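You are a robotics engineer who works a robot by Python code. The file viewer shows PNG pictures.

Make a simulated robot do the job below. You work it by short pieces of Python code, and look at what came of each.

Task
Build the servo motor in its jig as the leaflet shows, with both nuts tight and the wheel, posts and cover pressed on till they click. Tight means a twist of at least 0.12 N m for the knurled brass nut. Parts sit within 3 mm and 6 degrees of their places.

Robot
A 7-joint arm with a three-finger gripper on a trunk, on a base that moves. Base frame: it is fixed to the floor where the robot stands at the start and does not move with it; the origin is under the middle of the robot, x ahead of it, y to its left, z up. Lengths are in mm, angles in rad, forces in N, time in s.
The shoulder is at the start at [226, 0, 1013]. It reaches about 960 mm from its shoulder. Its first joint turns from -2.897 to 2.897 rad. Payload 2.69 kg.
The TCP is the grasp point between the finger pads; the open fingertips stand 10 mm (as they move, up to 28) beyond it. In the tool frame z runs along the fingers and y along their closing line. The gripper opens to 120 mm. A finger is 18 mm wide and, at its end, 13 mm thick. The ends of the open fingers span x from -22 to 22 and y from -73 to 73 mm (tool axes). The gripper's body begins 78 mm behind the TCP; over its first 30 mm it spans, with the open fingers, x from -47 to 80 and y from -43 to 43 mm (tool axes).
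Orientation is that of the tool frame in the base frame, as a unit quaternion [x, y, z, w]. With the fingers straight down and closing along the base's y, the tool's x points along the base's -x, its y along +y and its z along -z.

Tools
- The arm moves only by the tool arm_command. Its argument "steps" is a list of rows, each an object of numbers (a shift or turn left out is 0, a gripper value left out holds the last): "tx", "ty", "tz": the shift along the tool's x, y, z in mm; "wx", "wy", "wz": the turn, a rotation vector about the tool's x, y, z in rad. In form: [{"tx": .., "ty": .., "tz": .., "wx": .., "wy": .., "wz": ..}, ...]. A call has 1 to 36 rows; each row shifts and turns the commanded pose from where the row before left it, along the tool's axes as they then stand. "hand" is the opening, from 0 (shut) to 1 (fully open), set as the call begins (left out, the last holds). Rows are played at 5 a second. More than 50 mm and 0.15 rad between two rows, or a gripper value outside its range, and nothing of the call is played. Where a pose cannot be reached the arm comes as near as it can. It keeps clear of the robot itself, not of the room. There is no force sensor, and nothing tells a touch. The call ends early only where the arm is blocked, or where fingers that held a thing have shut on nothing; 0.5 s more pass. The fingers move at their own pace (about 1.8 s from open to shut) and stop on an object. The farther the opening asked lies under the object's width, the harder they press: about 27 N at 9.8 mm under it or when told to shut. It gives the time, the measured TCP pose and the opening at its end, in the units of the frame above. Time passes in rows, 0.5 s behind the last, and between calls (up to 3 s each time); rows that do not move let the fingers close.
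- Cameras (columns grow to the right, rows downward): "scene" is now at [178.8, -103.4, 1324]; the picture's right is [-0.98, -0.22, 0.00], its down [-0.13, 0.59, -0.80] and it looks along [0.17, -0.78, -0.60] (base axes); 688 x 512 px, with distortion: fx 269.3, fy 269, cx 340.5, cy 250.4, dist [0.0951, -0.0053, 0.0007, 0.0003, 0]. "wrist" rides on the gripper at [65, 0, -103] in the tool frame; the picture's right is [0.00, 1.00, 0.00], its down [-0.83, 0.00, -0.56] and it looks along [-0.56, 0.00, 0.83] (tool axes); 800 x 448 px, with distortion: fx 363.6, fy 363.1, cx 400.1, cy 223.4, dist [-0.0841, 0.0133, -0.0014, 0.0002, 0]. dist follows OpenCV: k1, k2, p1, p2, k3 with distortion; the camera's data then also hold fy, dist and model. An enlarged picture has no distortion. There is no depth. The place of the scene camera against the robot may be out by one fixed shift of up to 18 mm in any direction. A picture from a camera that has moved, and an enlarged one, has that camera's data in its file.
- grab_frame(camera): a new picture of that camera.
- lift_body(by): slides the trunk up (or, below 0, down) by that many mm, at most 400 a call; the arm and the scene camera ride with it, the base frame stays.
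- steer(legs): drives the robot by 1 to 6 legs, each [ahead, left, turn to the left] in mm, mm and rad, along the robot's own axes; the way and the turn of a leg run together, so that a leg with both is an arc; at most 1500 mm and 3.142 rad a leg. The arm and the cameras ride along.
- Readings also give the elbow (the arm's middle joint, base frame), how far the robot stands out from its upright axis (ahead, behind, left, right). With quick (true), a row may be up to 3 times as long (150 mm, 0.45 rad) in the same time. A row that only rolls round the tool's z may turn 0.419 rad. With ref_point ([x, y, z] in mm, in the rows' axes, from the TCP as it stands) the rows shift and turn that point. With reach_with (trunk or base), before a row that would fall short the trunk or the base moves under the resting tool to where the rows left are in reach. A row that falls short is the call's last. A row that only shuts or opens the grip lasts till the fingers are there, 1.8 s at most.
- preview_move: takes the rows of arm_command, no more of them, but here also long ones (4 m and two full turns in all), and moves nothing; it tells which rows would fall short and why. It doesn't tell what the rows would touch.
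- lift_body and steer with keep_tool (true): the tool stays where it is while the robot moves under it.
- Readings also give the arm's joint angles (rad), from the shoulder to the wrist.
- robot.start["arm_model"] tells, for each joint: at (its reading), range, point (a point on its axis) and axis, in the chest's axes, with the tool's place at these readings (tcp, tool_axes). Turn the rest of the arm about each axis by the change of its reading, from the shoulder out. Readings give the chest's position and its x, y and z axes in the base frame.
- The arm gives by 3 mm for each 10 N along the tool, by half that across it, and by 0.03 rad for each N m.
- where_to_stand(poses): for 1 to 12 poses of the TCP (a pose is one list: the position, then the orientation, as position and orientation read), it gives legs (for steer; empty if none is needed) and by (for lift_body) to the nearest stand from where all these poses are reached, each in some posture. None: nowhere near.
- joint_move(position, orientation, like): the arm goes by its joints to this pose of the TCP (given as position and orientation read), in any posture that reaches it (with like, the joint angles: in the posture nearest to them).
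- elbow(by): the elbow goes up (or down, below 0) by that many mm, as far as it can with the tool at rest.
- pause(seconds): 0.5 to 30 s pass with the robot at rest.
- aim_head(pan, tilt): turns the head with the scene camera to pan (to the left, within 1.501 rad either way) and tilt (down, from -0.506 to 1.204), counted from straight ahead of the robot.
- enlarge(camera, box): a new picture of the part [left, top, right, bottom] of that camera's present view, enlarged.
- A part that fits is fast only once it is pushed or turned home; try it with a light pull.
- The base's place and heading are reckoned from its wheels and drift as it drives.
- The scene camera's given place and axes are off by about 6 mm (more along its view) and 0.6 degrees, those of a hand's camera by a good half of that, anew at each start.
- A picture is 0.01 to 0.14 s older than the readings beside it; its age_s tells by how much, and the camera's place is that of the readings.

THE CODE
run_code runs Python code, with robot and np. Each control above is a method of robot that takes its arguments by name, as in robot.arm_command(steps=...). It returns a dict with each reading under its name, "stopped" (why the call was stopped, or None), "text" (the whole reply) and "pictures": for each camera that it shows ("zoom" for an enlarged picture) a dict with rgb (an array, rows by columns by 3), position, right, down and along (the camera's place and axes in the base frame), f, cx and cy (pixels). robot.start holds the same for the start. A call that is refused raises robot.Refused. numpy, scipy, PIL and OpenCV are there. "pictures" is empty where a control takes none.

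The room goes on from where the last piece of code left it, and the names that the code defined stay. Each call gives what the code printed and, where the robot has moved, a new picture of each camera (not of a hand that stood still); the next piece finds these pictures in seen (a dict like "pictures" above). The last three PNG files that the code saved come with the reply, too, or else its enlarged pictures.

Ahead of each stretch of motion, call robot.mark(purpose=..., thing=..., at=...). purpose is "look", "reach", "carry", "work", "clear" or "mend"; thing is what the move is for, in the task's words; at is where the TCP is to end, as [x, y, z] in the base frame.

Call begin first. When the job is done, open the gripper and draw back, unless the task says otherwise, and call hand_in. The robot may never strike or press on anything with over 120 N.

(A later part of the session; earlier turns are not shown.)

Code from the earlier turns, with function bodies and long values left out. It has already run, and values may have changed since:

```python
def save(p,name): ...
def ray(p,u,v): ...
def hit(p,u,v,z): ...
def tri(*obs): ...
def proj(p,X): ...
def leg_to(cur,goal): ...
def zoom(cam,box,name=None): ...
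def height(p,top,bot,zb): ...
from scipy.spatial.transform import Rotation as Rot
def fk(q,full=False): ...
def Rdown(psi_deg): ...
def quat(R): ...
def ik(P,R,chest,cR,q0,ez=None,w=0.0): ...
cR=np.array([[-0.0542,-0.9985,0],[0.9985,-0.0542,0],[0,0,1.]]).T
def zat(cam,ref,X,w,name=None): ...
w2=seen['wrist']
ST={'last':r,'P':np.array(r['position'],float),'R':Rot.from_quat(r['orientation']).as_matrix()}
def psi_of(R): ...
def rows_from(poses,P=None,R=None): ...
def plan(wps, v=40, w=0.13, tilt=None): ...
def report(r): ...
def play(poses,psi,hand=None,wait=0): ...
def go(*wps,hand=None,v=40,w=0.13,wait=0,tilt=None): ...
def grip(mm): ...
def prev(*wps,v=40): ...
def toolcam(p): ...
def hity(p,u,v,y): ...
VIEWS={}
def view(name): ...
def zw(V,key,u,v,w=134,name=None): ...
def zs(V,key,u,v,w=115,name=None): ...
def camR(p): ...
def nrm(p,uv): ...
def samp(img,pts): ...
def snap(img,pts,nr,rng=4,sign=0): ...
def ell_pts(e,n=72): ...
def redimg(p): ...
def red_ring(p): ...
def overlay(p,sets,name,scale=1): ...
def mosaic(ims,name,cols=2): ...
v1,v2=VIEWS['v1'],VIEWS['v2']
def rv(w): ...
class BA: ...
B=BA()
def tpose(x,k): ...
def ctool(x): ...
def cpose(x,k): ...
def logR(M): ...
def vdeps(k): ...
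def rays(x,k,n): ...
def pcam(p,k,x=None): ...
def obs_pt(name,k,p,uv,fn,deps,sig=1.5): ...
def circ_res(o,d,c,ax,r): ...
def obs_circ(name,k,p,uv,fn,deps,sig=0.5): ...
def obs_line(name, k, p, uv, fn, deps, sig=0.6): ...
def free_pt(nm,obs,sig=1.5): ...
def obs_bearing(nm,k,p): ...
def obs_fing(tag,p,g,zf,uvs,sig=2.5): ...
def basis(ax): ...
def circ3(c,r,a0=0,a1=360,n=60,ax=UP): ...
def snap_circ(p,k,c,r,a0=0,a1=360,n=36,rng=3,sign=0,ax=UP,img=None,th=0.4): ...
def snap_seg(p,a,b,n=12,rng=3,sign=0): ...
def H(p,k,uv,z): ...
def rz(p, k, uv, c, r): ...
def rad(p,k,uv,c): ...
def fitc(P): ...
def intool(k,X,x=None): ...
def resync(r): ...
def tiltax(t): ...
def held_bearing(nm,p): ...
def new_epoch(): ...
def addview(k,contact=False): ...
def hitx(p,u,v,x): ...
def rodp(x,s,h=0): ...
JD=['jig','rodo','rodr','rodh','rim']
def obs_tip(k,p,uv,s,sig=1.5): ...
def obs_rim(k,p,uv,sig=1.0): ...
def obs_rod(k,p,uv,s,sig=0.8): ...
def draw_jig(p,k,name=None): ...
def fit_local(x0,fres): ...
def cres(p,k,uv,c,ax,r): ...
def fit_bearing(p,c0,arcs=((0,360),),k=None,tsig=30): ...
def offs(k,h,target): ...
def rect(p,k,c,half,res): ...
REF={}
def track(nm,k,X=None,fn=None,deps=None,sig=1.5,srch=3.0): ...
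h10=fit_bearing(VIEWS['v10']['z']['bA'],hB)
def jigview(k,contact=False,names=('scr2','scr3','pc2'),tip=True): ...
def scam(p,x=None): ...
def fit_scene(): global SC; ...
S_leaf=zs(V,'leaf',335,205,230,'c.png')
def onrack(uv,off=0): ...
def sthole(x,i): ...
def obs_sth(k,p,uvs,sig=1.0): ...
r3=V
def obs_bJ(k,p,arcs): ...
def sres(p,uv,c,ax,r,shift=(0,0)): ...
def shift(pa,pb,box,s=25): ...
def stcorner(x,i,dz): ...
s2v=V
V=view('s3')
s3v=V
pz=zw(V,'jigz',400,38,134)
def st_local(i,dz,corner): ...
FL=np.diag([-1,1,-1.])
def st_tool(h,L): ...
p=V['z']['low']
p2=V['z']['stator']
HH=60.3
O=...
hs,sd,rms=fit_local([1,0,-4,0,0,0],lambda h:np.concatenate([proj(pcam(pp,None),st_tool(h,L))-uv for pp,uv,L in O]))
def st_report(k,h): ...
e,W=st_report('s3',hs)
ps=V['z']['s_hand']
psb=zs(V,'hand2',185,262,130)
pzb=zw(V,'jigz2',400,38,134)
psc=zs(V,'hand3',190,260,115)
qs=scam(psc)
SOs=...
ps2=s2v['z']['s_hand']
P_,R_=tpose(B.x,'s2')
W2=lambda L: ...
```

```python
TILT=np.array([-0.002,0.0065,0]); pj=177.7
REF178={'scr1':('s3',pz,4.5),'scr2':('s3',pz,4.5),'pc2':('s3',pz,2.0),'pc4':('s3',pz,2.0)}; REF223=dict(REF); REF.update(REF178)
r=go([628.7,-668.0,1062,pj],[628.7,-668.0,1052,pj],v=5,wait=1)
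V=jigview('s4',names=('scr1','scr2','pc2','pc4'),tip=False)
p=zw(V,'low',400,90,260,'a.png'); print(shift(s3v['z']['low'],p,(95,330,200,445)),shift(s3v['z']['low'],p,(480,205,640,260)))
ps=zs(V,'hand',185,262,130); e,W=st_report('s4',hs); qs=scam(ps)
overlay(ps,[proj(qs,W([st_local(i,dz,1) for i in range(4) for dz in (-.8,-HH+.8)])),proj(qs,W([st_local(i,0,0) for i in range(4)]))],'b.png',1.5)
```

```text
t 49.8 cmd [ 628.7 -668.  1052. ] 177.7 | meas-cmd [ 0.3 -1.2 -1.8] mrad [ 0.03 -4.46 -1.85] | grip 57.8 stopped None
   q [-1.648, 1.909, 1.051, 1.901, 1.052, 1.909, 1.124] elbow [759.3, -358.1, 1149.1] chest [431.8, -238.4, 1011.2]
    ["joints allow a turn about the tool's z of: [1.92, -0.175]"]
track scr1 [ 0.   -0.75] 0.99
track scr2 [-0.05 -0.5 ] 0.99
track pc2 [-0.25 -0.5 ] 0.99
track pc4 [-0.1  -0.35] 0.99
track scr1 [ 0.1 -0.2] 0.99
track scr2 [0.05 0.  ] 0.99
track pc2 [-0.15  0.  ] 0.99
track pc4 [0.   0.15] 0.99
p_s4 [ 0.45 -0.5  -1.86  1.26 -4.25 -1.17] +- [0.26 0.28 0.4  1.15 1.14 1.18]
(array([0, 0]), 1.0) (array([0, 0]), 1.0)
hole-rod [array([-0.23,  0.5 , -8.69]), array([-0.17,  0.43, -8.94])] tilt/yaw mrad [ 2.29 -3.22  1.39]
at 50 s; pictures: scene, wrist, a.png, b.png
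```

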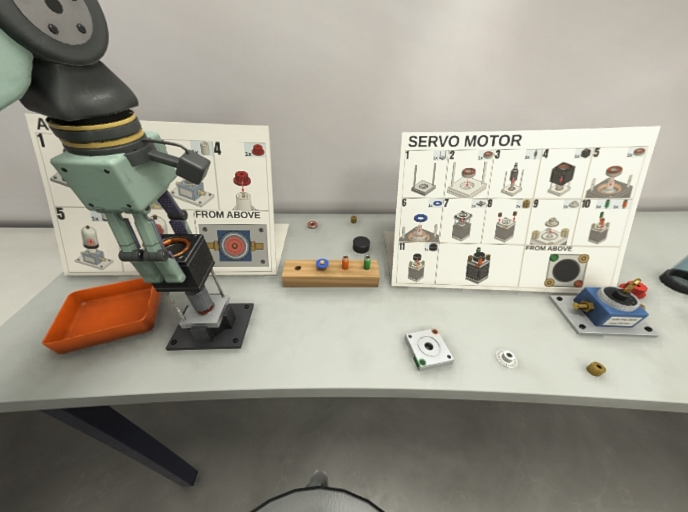

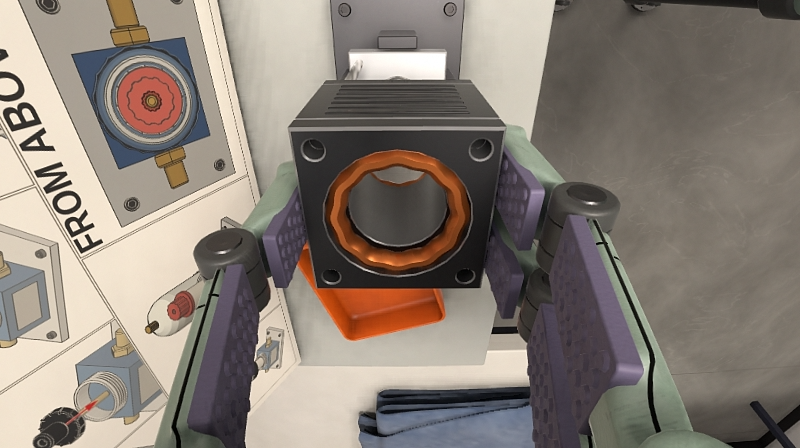

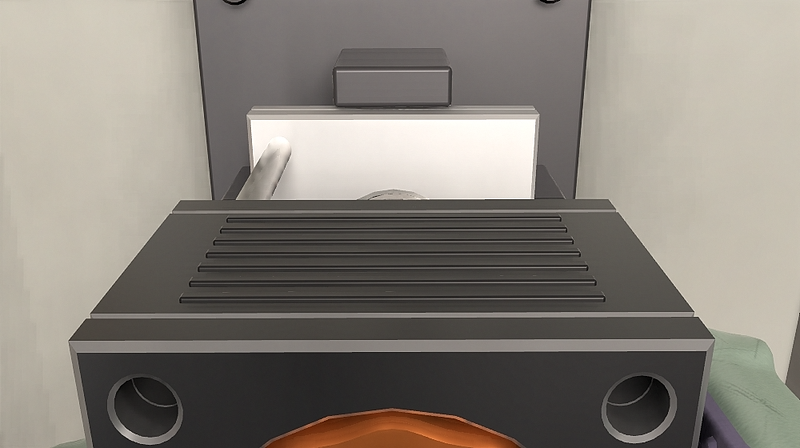

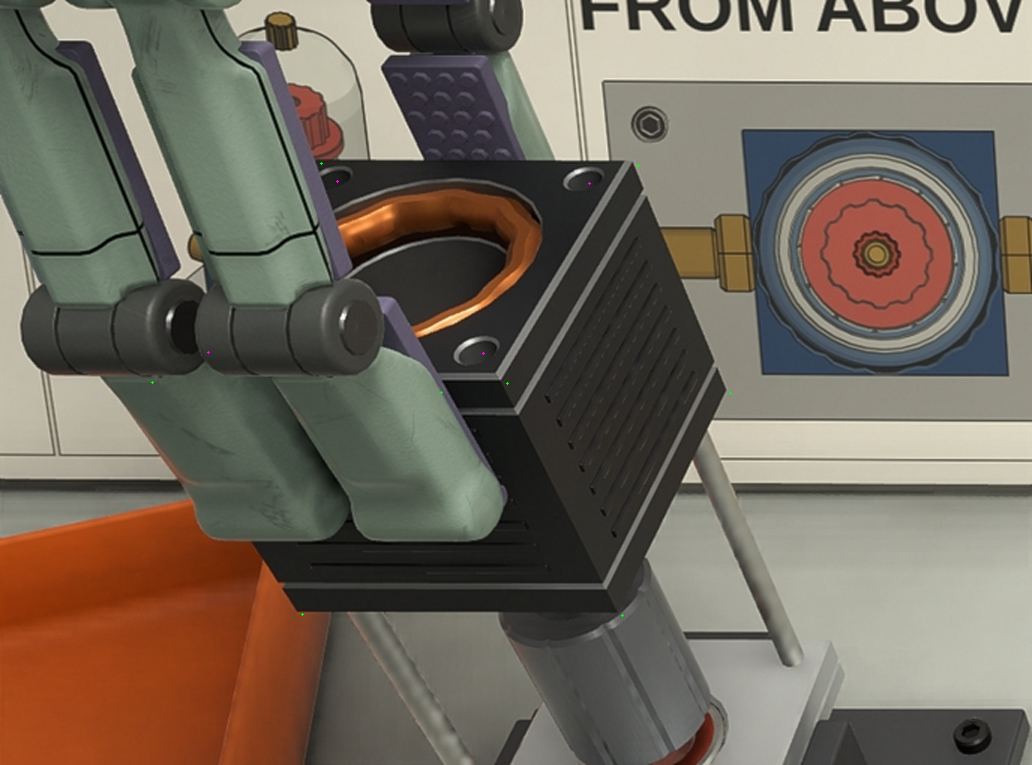

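```python
r=go([628.7,-668.2,1015,pj],v=7)
dz=r['position'][2]-ST['P'][2]
p=zoom('wrist',[270,17,530,163]); sh=shift(s3v['z']['low'],p,(95,330,200,445)); print(sh)
if dz<0.8 and np.abs(sh[0]).max()<4:
    r=go([628.7,-668.3,975,pj],v=8,wait=1)
V=jigview('s5',contact=True,names=('scr1','scr2'),tip=False)
p=zw(V,'low',400,90,260,'a.png'); print(shift(s3v['z']['low'],p,(590,330,700,445)),shift(s3v['z']['low'],p,(480,205,640,260)))
ps=zs(V,'hand',197,290,115,'b.png'); e,W=st_report('s5',hs)
```

```text
t 51.4 cmd [ 628.7 -668.2 1015. ] 177.7 | meas-cmd [ 0.4 -1.4 -2.1] mrad [ 0.03 -4.46 -1.85] | grip 57.8 stopped None
   q [-1.693, 1.916, 1.134, 1.979, 1.068, 1.799, 1.136] elbow [758.8, -346.3, 1148.9] chest [429.5, -237.3, 1013.2]
    ["joints allow a turn about the tool's z of: [1.92, -0.175]"]
(array([0, 0]), 0.96)
t 52.9 cmd [ 628.7 -668.3  975. ] 177.7 | meas-cmd [ 0.1 -0.5 -1.2] mrad [-1.92 -2.42 -1.84] | grip 57.8 stopped None
   q [-1.705, 1.864, 1.196, 2.047, 1.131, 1.747, 1.121] elbow [764.4, -343.1, 1128.2] chest [429.5, -237.4, 1012.9]
    ["joints allow a turn about the tool's z of: [1.92, -0.524]"]
track scr1 [-0.2  -1.15] 0.96
track scr2 [-0.1  -0.95] 0.97
track scr1 [-0.05 -0.05] 0.97
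track scr2 [0.05 0.  ] 0.97
p_s5 [ 0.19  0.33 -1.65 -0.04 -3.51 -1.06] +- [0.24 0.28 0.43 1.35 1.35 1.29]
(array([0, 0]), 1.0) (array([7, 0]), 0.78)
hole-rod [array([ -0.44,   1.07, -85.56]), array([ -0.36,   0.98, -85.72])] tilt/yaw mrad [ 0.99 -2.47  1.88]
at 53 s; pictures: scene, wrist, a.png, b.png
```

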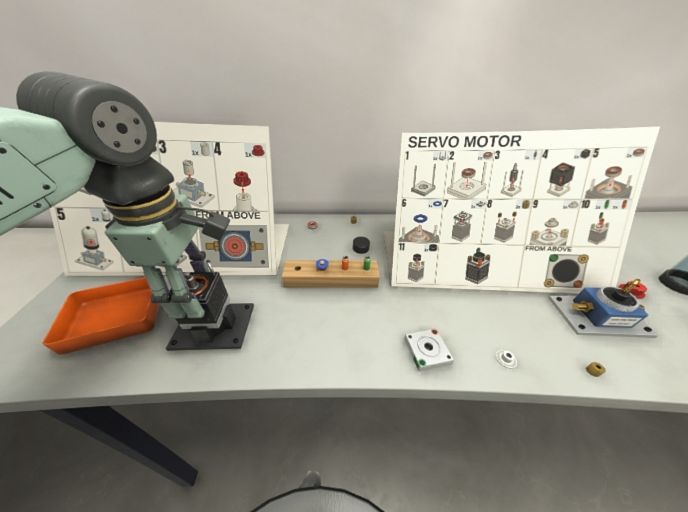

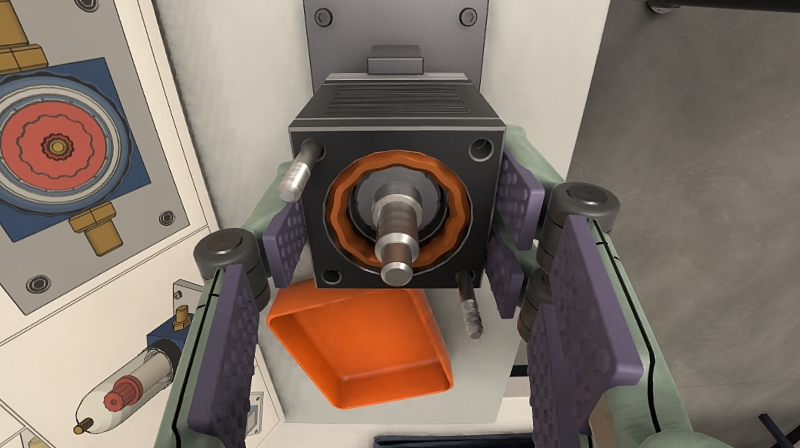

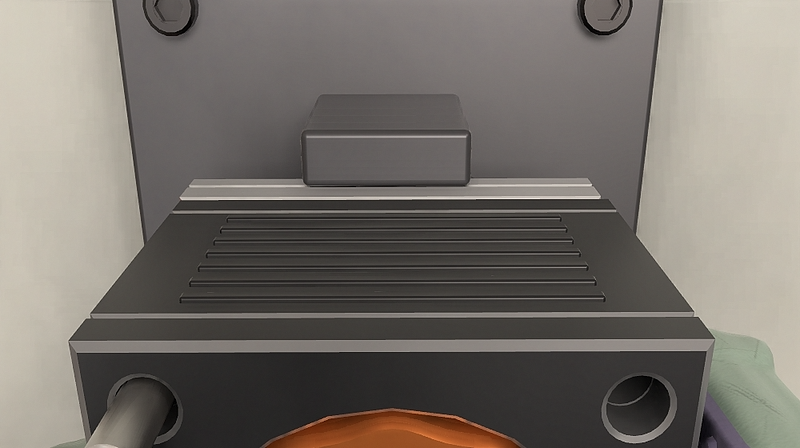

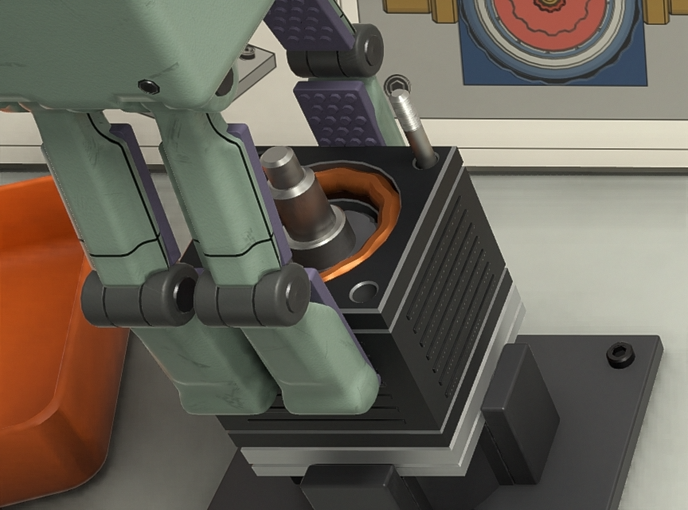

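```python
r=go([628.8,-668.9,973.6,pj],wait=1)
robot.mark(purpose="clear", thing="stator", at=[628.8,-668.9,1045])
r=grip(72)
V=jigview('s6',names=('scr1','scr2'),tip=False); s6=V; zw(V,'top',400,220,450); zs(V,'hand',197,290,115,'c.png')
print('wall',[hit(w2,*uv,0) for uv in [(250,261),(400,259),(550,256)]],[hit(v1['w'],*uv,0) for uv in [(400,420)]])
def box_pts(x0,x1,y0,y1,z0,z1,n=14):
    t=np.linspace(0,1,n); E=[]
    for y in (y0,y1):
        for z in (z0,z1): E+=[[x0+(x1-x0)*a,y,z] for a in t]
    for x_ in (x0,x1):
        for z in (z0,z1): E+=[[x_,y0+(y1-y0)*a,z] for a in t]
        for y in (y0,y1): E+=[[x_,y,z0+(z1-z0)*a] for a in t]
    return np.array(E)
ims=[]
V['s']=robot.grab_frame(camera='scene')['pictures']['scene']
for k in ('v1','v2','v11','s6'):
    P,R=tpose(B.x,k); p=VIEWS[k]['s']; q=scam(p)
    im=overlay(p,[proj(q,P+box_pts(-47,47,-43,43,-78,-135)@R.T),proj(q,P+box_pts(-70,-35,-20,20,-100,-150)@R.T),proj(q,P+box_pts(50,95,-20,20,-90,-130)@R.T),proj(q,circ3(P+[0,0,235],50))],None,3)
    u,v=(proj(q,P+[0,0,130])*3).astype(int); ims.append(im[max(0,v-420):v+380,max(0,u-300):u+300])
mosaic(ims,'a.png',2)
```

```text
t 53.4 cmd [ 628.8 -668.9  973.6] 177.7 | meas-cmd [-0.1  1.  -0.3] mrad [ 0.08 -2.46 -1.85] | grip 57.8 stopped None
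   q [-1.703, 1.862, 1.197, 2.046, 1.133, 1.747, 1.121] elbow [767.5, -340.7, 1130.4] chest [429.5, -237.2, 1013.0]
    ["joints allow a turn about the tool's z of: [1.92, -0.524]"]
t 54.2 cmd [ 628.8 -668.9  973.6] 177.7 | meas-cmd [-0.1  0.9 -0.3] mrad [-1.92 -2.42 -1.84] | grip 71.8 stopped None
   q [-1.703, 1.862, 1.199, 2.046, 1.133, 1.745, 1.121] elbow [767.5, -340.7, 1130.4] chest [429.4, -237.0, 1013.0]
    ["joints allow a turn about the tool's z of: [1.92, -0.524]"]
track scr1 [-0.45 -0.6 ] 0.96
track scr2 [-0.35 -0.4 ] 0.97
track scr1 [-0.05 -0.05] 0.96
track scr2 [0.05 0.05] 0.97
p_s6 [ 0.26  0.71 -1.13  0.03 -2.99 -1.13] +- [0.23 0.25 0.38 1.23 1.23 1.19]
wall [array([ -620.03, -1011.79,     0.  ]), array([  -21.81, -1027.27,     0.  ]), array([  569.63, -1043.58,     0.  ])] [array([2474.35, -188.5 ,    0.  ])]
at 54 s; pictures: scene, wrist, c.png, a.png
```

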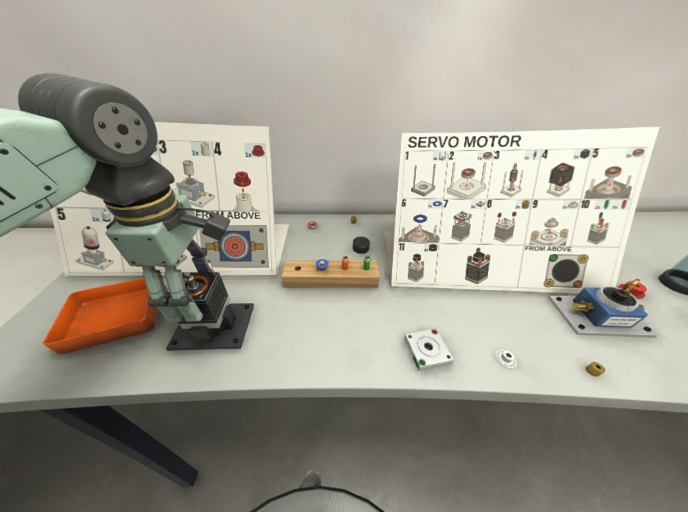

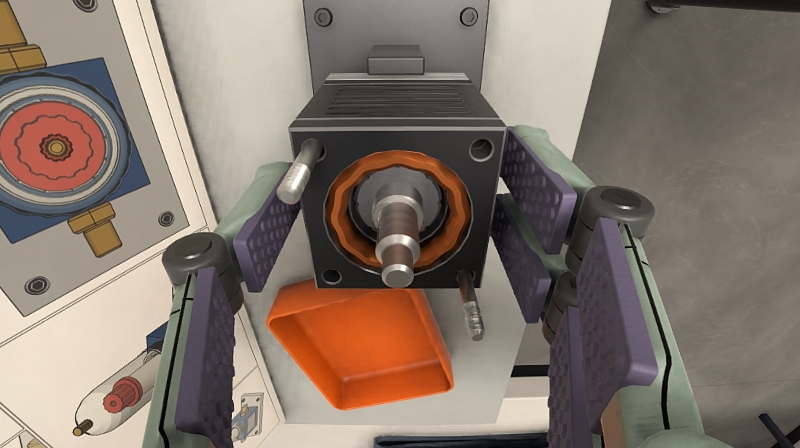

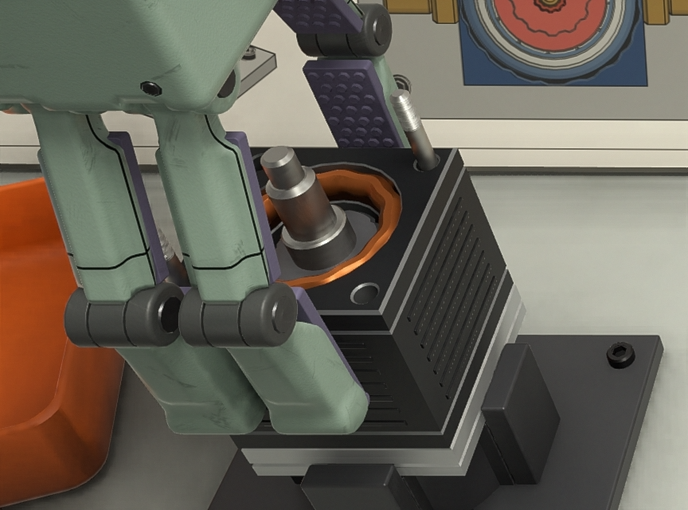

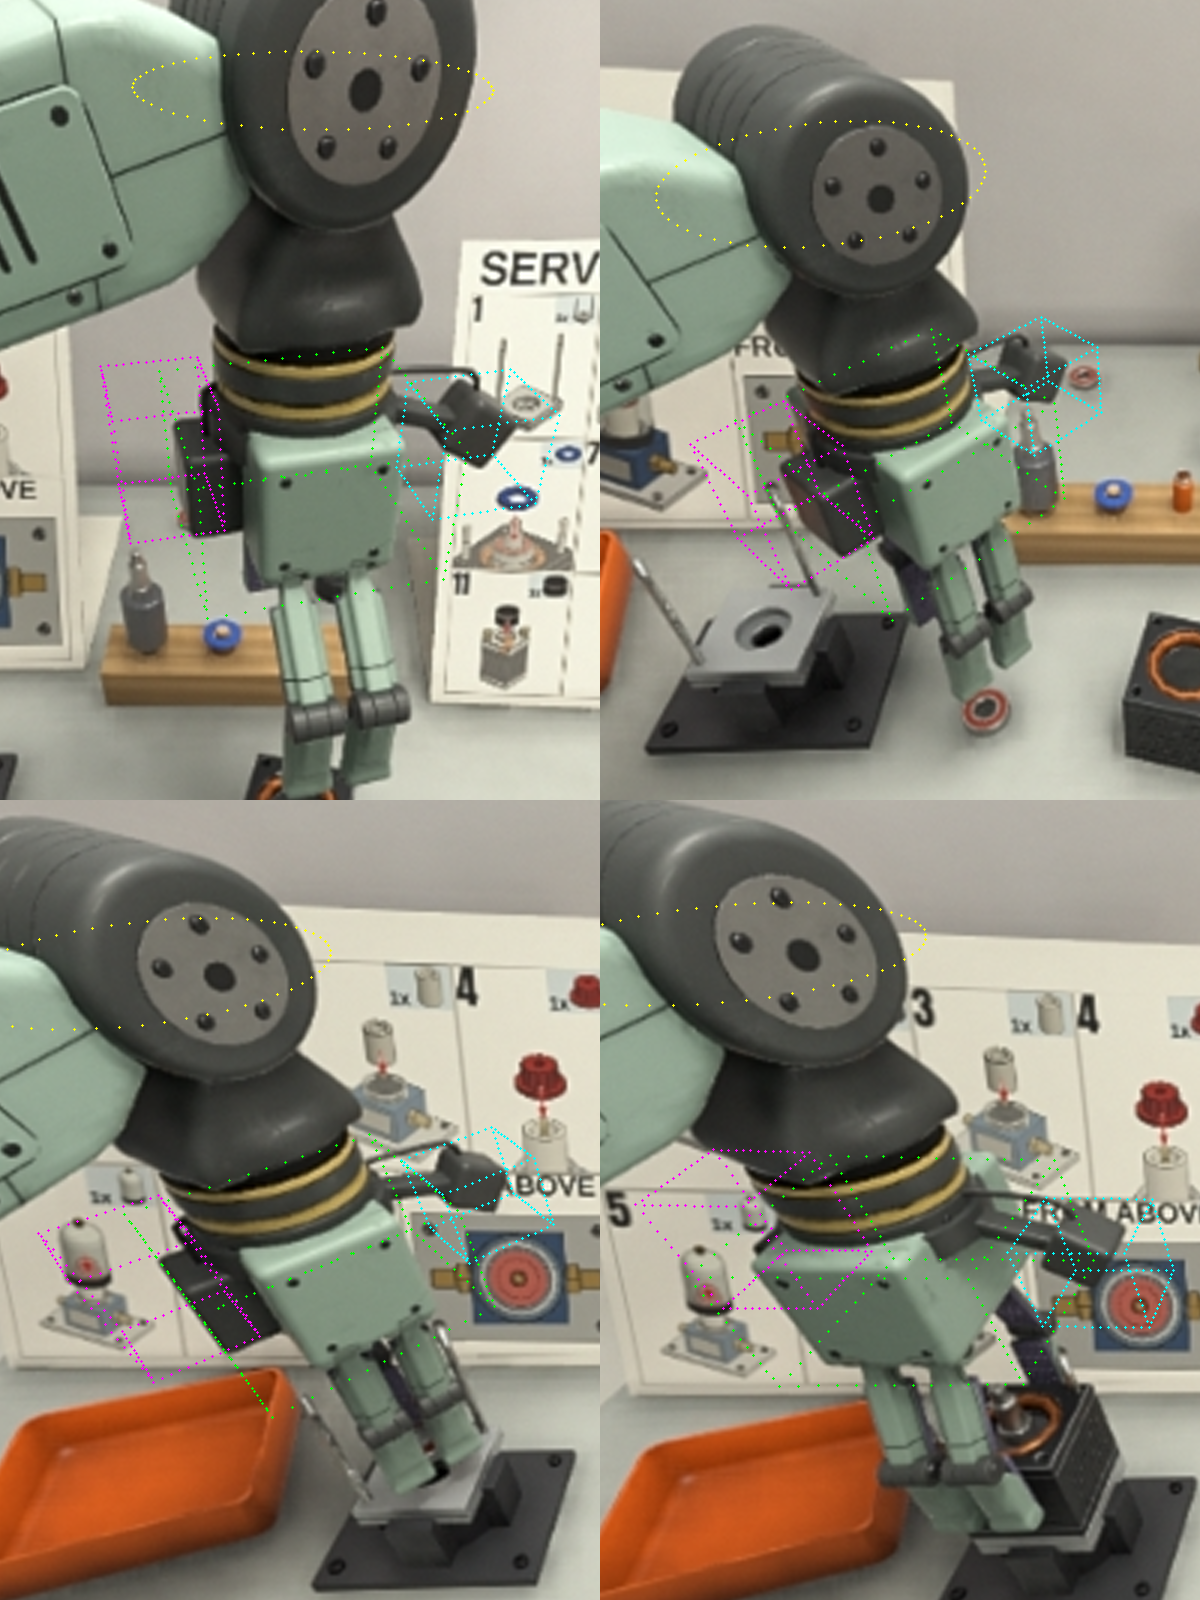

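```python
robot.mark(purpose="reach", thing="second bearing", at=[462.7,-971.2,889])
TILT=np.array([-0.003,0.003,0])
W_=[[628.8,-668.9,1015,pj],[618,-674,1045,pj],[490,-770,1045,186],[455,-880,1010,192],[458,-962,955,195]]
prev(*W_,[462,-971,889,195])
r=ST['last']; chest=np.array(r['chest position']); q=np.array(r['joint angles'])
for w_ in W_+[[462,-971,889,195]]:
    q,e,el=ik(w_[:3],Rdown(w_[3]),chest,cR,q); print(q,el)
```

```text
15 every row is in reach
[-1.69  1.92  1.13  1.97  1.07  1.81  1.14] [ 758.87 -346.91 1149.44]
[-1.66  1.97  1.1   1.92  1.02  1.84  1.13] [ 750.9  -357.52 1166.51]
[-1.24  2.1   1.26  1.76  0.99  1.73  0.76] [ 695.22 -482.43 1203.02]
[-0.9   2.04  1.48  1.42  1.12  1.72  0.73] [ 639.47 -576.42 1177.43]
[-0.68  1.92  1.62  1.1   1.23  1.69  0.83] [ 594.19 -631.37 1136.12]
[-0.69  1.84  1.67  1.14  1.29  1.6   0.82] [ 601.96 -638.06 1105.  ]
at 54 s; pictures: scene, wrist
```

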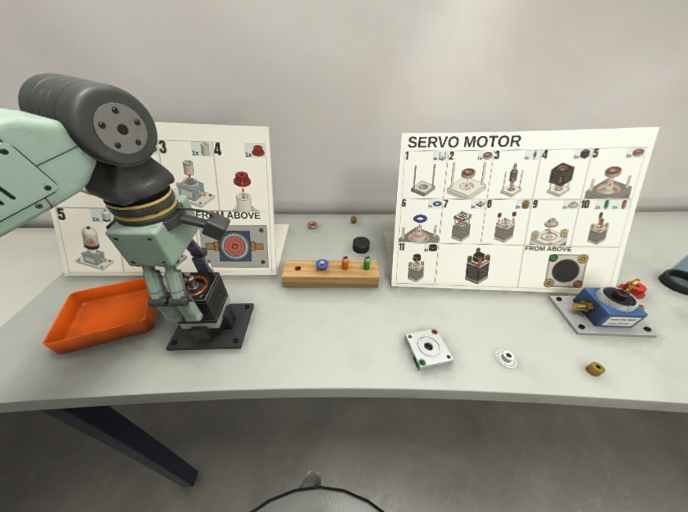

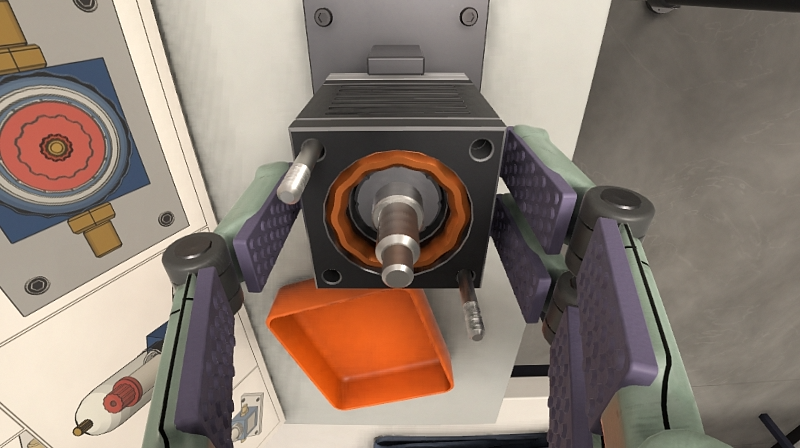

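```python
r=go([628.8,-668.9,1015,pj],[618,-674,1045,pj],[490,-770,1045,186],[454,-885,1005,192],v=36)
V=view('b1'); b1=V; addview('b1'); B.solve(['p_b1']); V['s']=robot.grab_frame(camera='scene')['pictures']['scene']
```

```text
t 57.1 cmd [ 454. -885. 1005.] 192.0 | meas-cmd [-1.   0.  -2.4] mrad [ 6.56  1.39 -1.16] | grip 71.8 stopped None
   q [-0.871, 1.976, 1.436, 1.407, 1.18, 1.758, 0.707] elbow [642.9, -587.7, 1159.2] chest [429.0, -236.9, 1012.0]
    ["joints allow a turn about the tool's z of: [2.269, -3.665]"]
at 57 s; pictures: scene, wrist
```

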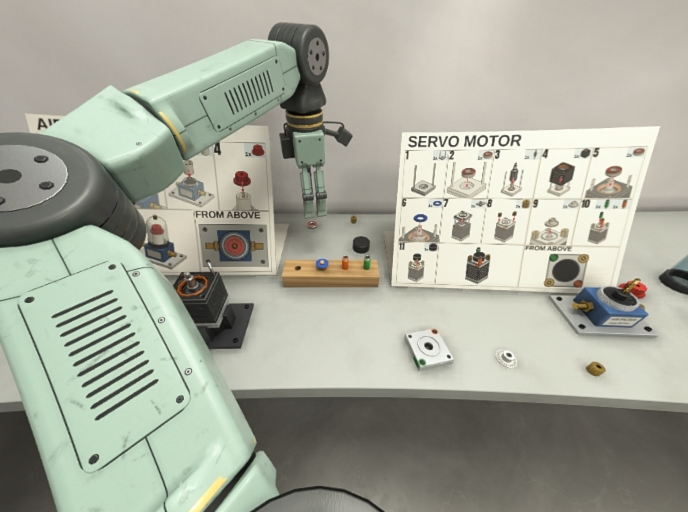

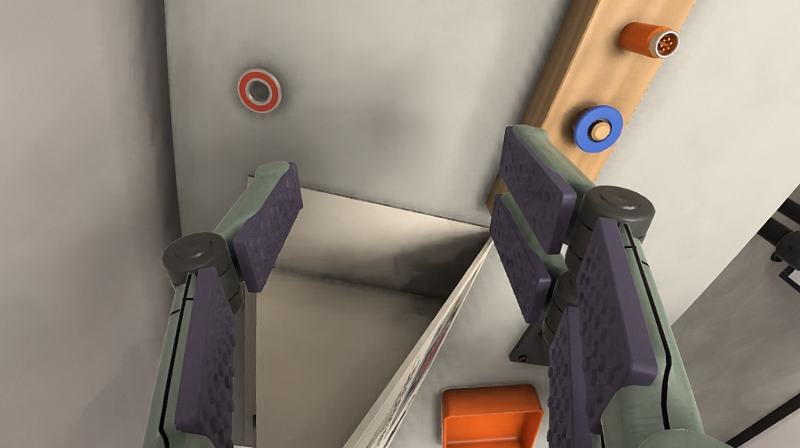

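```python
zw(V,'bB',260,90,134); zw(V,'washer',598,130,134); zw(V,'orange',650,42,134)
q=pcam(V['w'],'b1'); o,d1=ray(q,488,237); _,d2=ray(q,345,446); n=np.cross(d1,d2)
os_,ds=ray(scam(S_leaf),149,23); print('leaflet top corner',os_+ds*((o-os_)@n)/(ds@n))
obs_bearing('bB','b1',V['z']['bB']); B.solve(['p_b1','bB'])
mosaic([overlay(V['z']['washer'],[proj(pcam(V['z']['washer'],'b1'),[B.x['peg'],B.x['wash']])],None),overlay(V['z']['orange'],[proj(pcam(V['z']['orange'],'b1'),[B.x['orange']])],None)],'a.png'); B.show('bB','p_b1')
```

```text
leaflet top corner [ 527.78 -938.76 1128.08]
bB [ 462.28 -971.08  870.15] +- [0.12 0.31 0.17]
p_b1 [-1.35 -0.24 -1.89  5.25  1.2  -0.86] +- [0.2  0.31 0.27 1.12 1.13 1.24]
at 57 s; pictures: a.png
```

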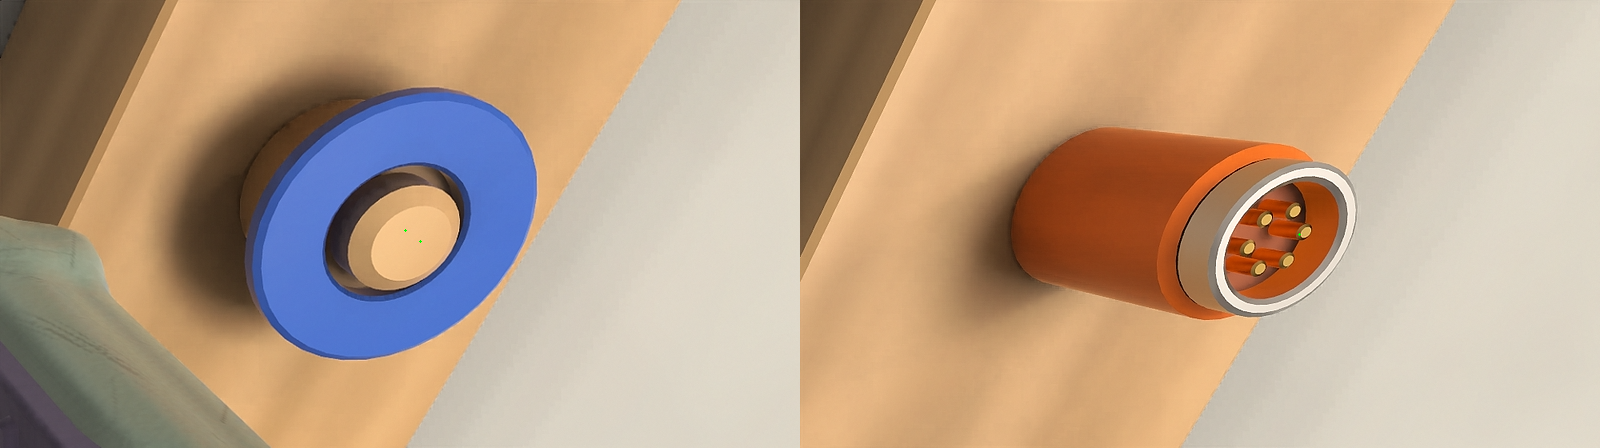

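```python
free_pt('peg',[('b1',V['z']['washer'],(414.5,246))],2); free_pt('wash',[('b1',V['z']['washer'],(397,232))],2); free_pt('orange',[('b1',V['z']['orange'],(483,240))],2)
B.solve(); B.show('bB','wash','orange','p_b1'); B.res('@b1')
bB=B.x['bB']; T=np.r_[bB[:2],893]-[-1.0,0,-1.8]
r=go([457,-950,965,194],[T[0]-0.5,T[1]+1,920,195],[*T,195],hand=42/120,v=28,wait=1)
V=view('b2'); b2=V; addview('b2'); zw(V,'bB',400,172,150); obs_bearing('bB','b2',V['z']['bB']); B.solve(it=4); B.show('p_b2','bB'); print(intool('b2',B.x['bB']))
zs(V,'hand',300,160,230,'a.png')
```

```text
bB [ 462.48 -970.72  870.24] +- [0.46 0.44 0.39]
wash [ 431.91 -776.34  911.1 ] +- [0.33 0.28 0.38]
orange [ 384.02 -774.62  926.79] +- [0.34 0.32 0.33]
p_b1 [-1.37  0.03 -1.8   5.58  0.96  0.37] +- [0.3  0.34 0.3  1.14 1.2  0.96]
{'bB0@b1': 0.16, 'bB1@b1': 0.09, 'peg@b1': 0.41, 'wash@b1': 0.35, 'orange@b1': 0.22}
t 58.9 cmd [ 463.48 -970.72  894.8 ] 195.0 | meas-cmd [ 0.52 -0.18 -1.4 ] mrad [ 2.74 -1.01  1.05] | grip 41.5 stopped None
   q [-0.688, 1.808, 1.607, 1.126, 1.337, 1.639, 0.813] elbow [607.9, -638.5, 1098.1] chest [429.0, -237.0, 1012.1]
    ["joints allow a turn about the tool's z of: [2.094, -4.014]"]
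p_b2 [-0.04 -0.38 -1.27  3.51 -1.05  1.38] +- [0.31 0.32 0.26 1.24 1.23 1.31]
bB [ 462.51 -970.66  870.31] +- [0.39 0.34 0.35]
[ 0.75  0.65 23.22]
at 59 s; pictures: scene, wrist, a.png
```

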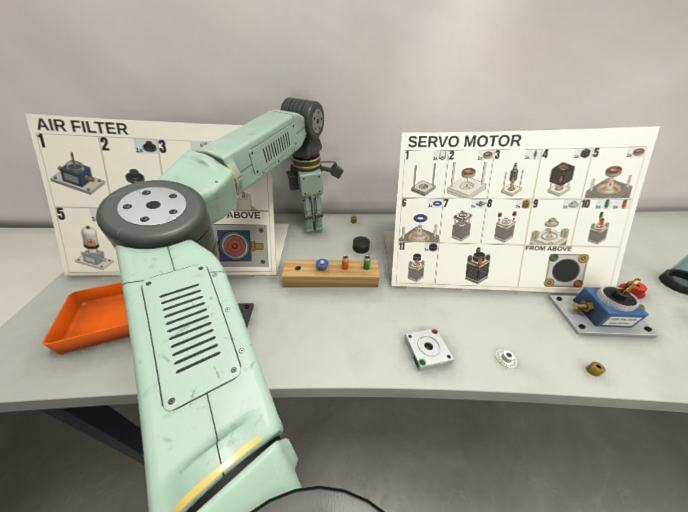

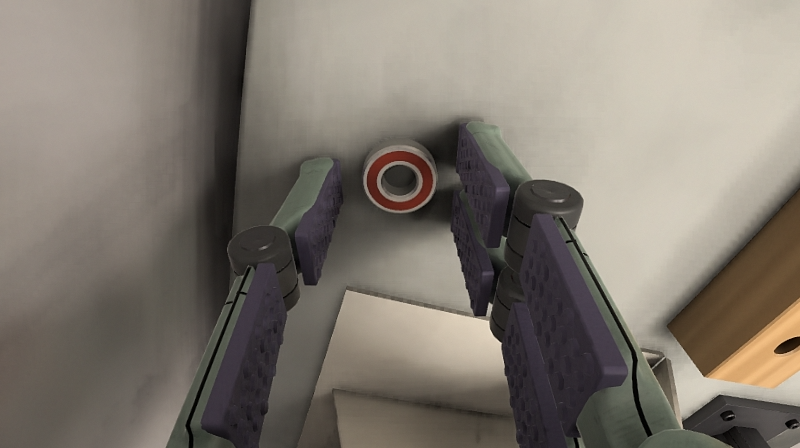

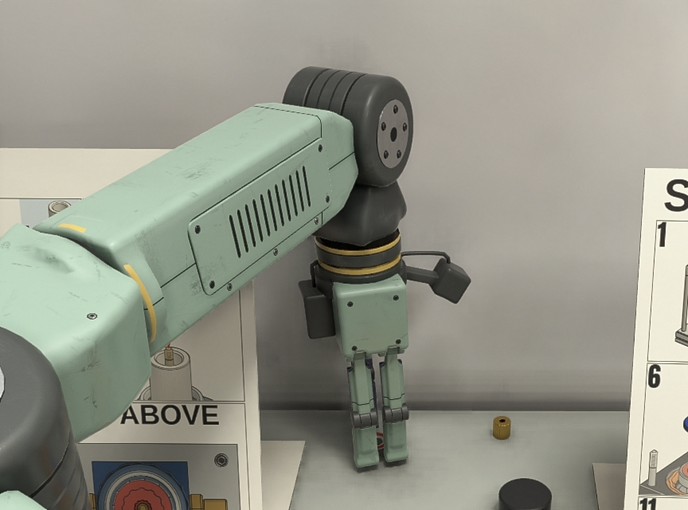

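```python
T=ST['P']+ST['R']@np.array([0.8,0.2,5.6])
r=go([*T,195])
r=grip(21)
V=view('b3'); b3=V; p=zw(V,'bB',400,178,150,'a.png'); hb=fit_bearing(p,h10)
```

```text
t 59.5 cmd [ 462.64 -970.75  889.2 ] 195.0 | meas-cmd [-0.94 -0.65 -0.6 ] mrad [2.48 0.97 1.05] | grip 41.5 stopped None
   q [-0.688, 1.803, 1.611, 1.133, 1.34, 1.632, 0.808] elbow [603.9, -639.7, 1094.2] chest [429.0, -236.9, 1012.1]
    ["joints allow a turn about the tool's z of: [2.094, -4.014]"]
t 60.3 cmd [ 462.64 -970.75  889.2 ] 195.0 | meas-cmd [-0.74 -0.65 -0.5 ] mrad [2.48 0.97 1.05] | grip 27.3 stopped None
   q [-0.689, 1.803, 1.611, 1.133, 1.34, 1.632, 0.808] elbow [603.9, -639.7, 1094.2] chest [429.0, -236.9, 1012.0]
    ["joints allow a turn about the tool's z of: [2.094, -4.014]"]
bearing [ 0.01  0.43 18.43 -1.28 -2.2 ] [0.1  0.02 0.19 5.44 5.42] 0.1610284111778183
at 60 s; pictures: scene, wrist, a.png
```

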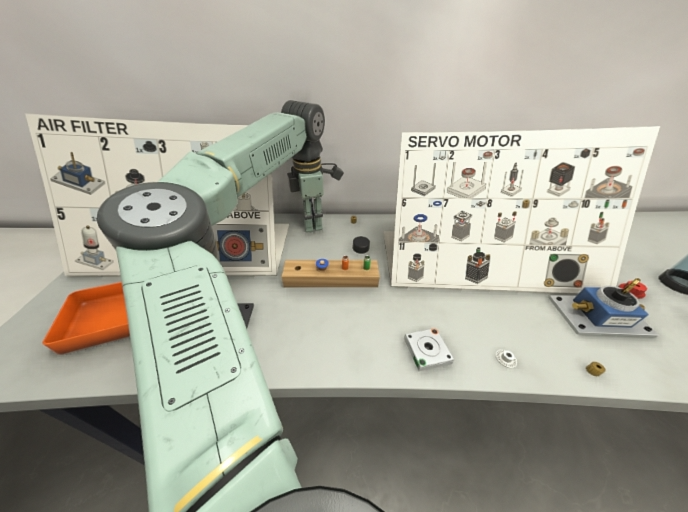

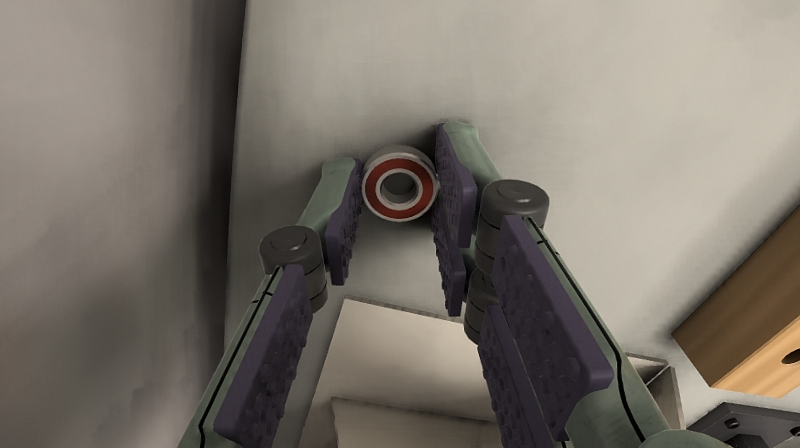

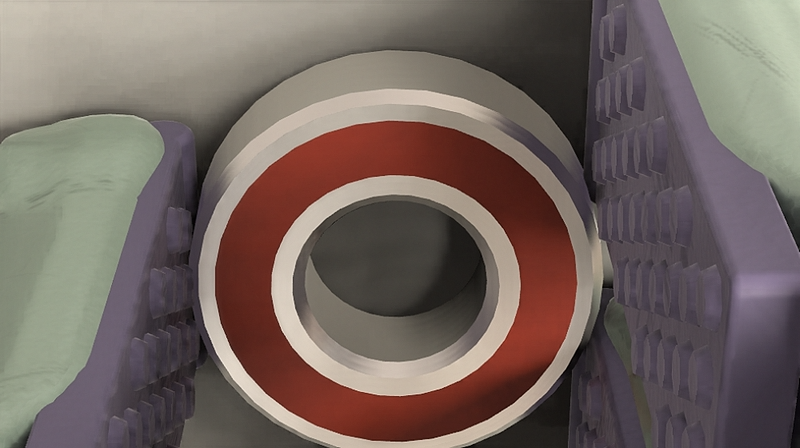

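```python
def go2(*segs,hand=None,wait=0):
    # several stretches, each (waypoints, speed[, turn speed]), played as one call
    keep=dict(ST); poses=[]
    for sg in segs:
        ps,psi=plan(sg[0],sg[1],sg[2] if len(sg)>2 else 0.13); poses+=ps; ST['P'],ST['R']=ps[-1]; ST['psi']=psi
    ST.update(keep)
    if len(poses)+wait>36: raise ValueError(len(poses))
    return play(poses,psi,hand,wait)
J=B.x['jig'][:3].copy()
robot.mark(purpose="carry", thing="second bearing", at=[float(J[0]),float(J[1]),1004])
P=ST['P']
r=go2(([[P[0],P[1],P[2]+9,195]],5),([[460,-965,925,195],[456,-942,965,195],[454,-880,1000,197],[495,-770,1042,208],[600,-688,1050,221],[J[0]-0.1,J[1]+0.5,1040,223]],22),wait=1)
REF.update(REF223)
V=view('b4'); b4=V; addview('b4'); B.solve(['p_b4'])
p=zw(V,'bB',400,178,150); hb=fit_bearing(p,h10); zw(V,'top',400,130,400,'a.png'); zw(V,'mid',400,150,200,'b.png'); zs(V,'hand',190,270,115,'c.png')
```

```text
t 65.8 cmd [ 628.09 -668.38 1040.  ] 223.0 | meas-cmd [-1.59 -0.32  0.1 ] mrad [-1.8   3.71 -3.22] | grip 27.3 stopped None
   q [-1.662, 1.913, 1.077, 1.925, 1.054, 1.873, 0.339] elbow [759.7, -356.2, 1146.5] chest [430.3, -237.2, 1013.0]
    ["joints allow a turn about the tool's z of: [2.618, -0.175]"]
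bearing [ 0.05  0.44 18.39 -1.43 -1.41] [0.1  0.02 0.19 5.4  5.21] 0.13207937047435833
at 66 s; pictures: scene, wrist, a.png, b.png, c.png
```

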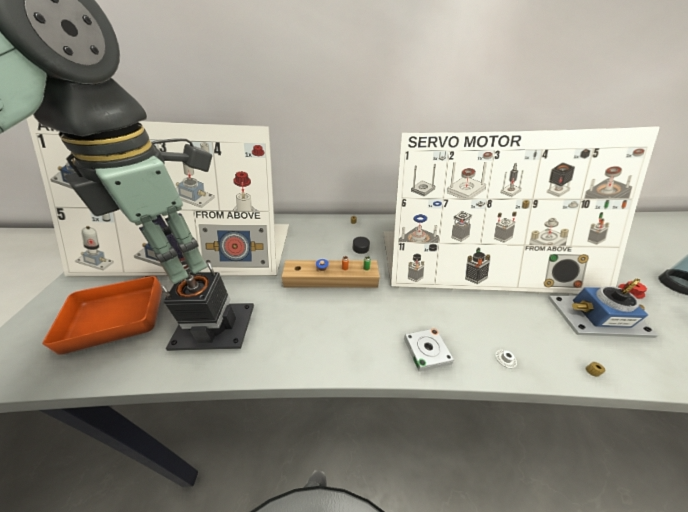

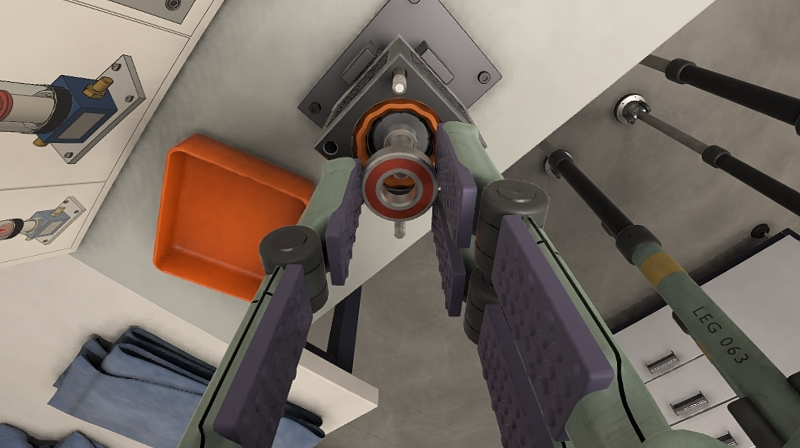

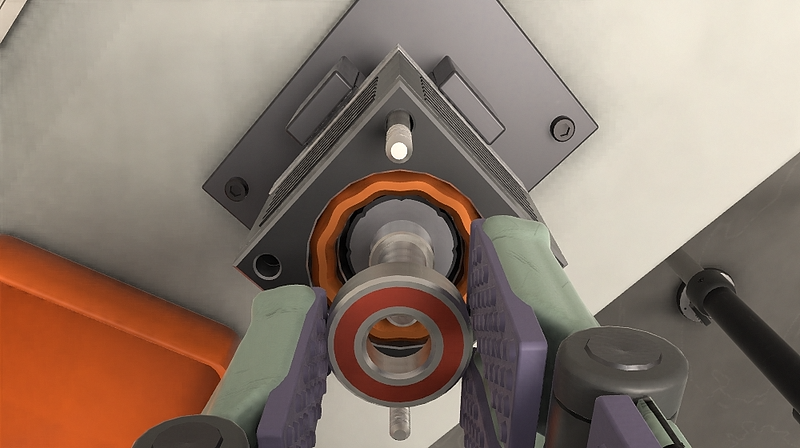

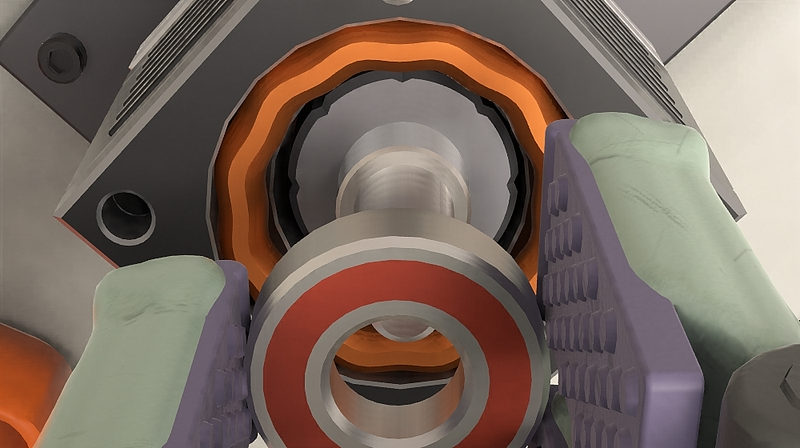

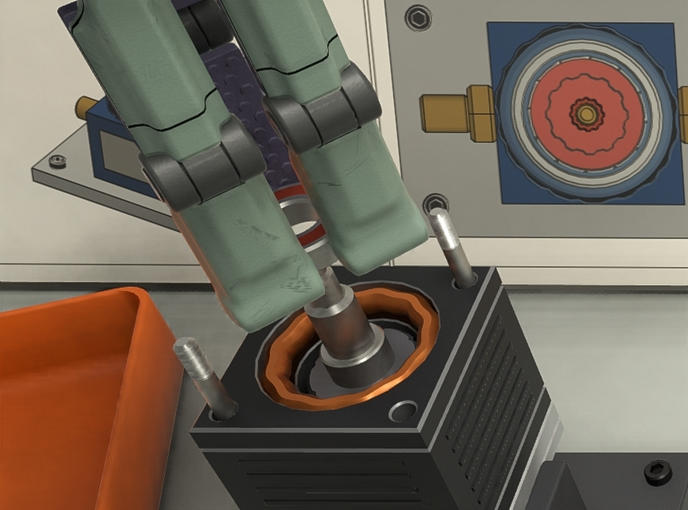

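```python
REF['scr2']=('r3',r3['z']['low'],4.5); REF['scr3']=('r3',r3['z']['low'],4.5); REF['tipF']=('r3',r3['z']['low'],2.2); REF223=dict(REF)
for _ in range(2):
    for nm in ('scr2','scr3'): track(nm,'b4')
    track('tipF','b4',fn=lambda x:rodp(x,-1,x['rodh'][0]),deps=JD,sig=2)
    B.solve(['p_b4'])
B.show('p_b4')
sh0=np.r_[B.x['bJ'][:2],1003]
def draw_shaft(p,k,c):
    q=pcam(p,k) if k else scam(p)
    return overlay(p,[proj(q,circ3(c,2.9,n=20)),proj(q,circ3(c-[0,0,9.9],5.85,n=30)),proj(q,circ3(c-[0,0,26.9],7.93,n=30)),proj(q,[rodp(B.x,s,B.x['rodh'][0]) for s in (-1,1)])],None)
mosaic([draw_shaft(s6['z']['top'],'s6',sh0),draw_shaft(b4['z']['mid'],'b4',sh0),draw_shaft(s6['z']['s_hand'],None,sh0),draw_shaft(b4['z']['s_hand'],None,sh0)],'a.png')
```

```text
track scr2 [0.05 0.3 ] 0.98
track scr3 [-0.1   0.65] 0.95
track tipF [-0.5  1. ] 0.63
track scr2 [ 0.05 -0.1 ] 0.98
track scr3 [-0.05  0.15] 0.95
track tipF [-0.5  0.6] 0.63
p_b4 [-0.8  -0.93 -0.76 -1.54  1.77 -4.28] +- [0.22 0.22 0.34 1.1  1.1  1.09]
at 66 s; pictures: a.png
```

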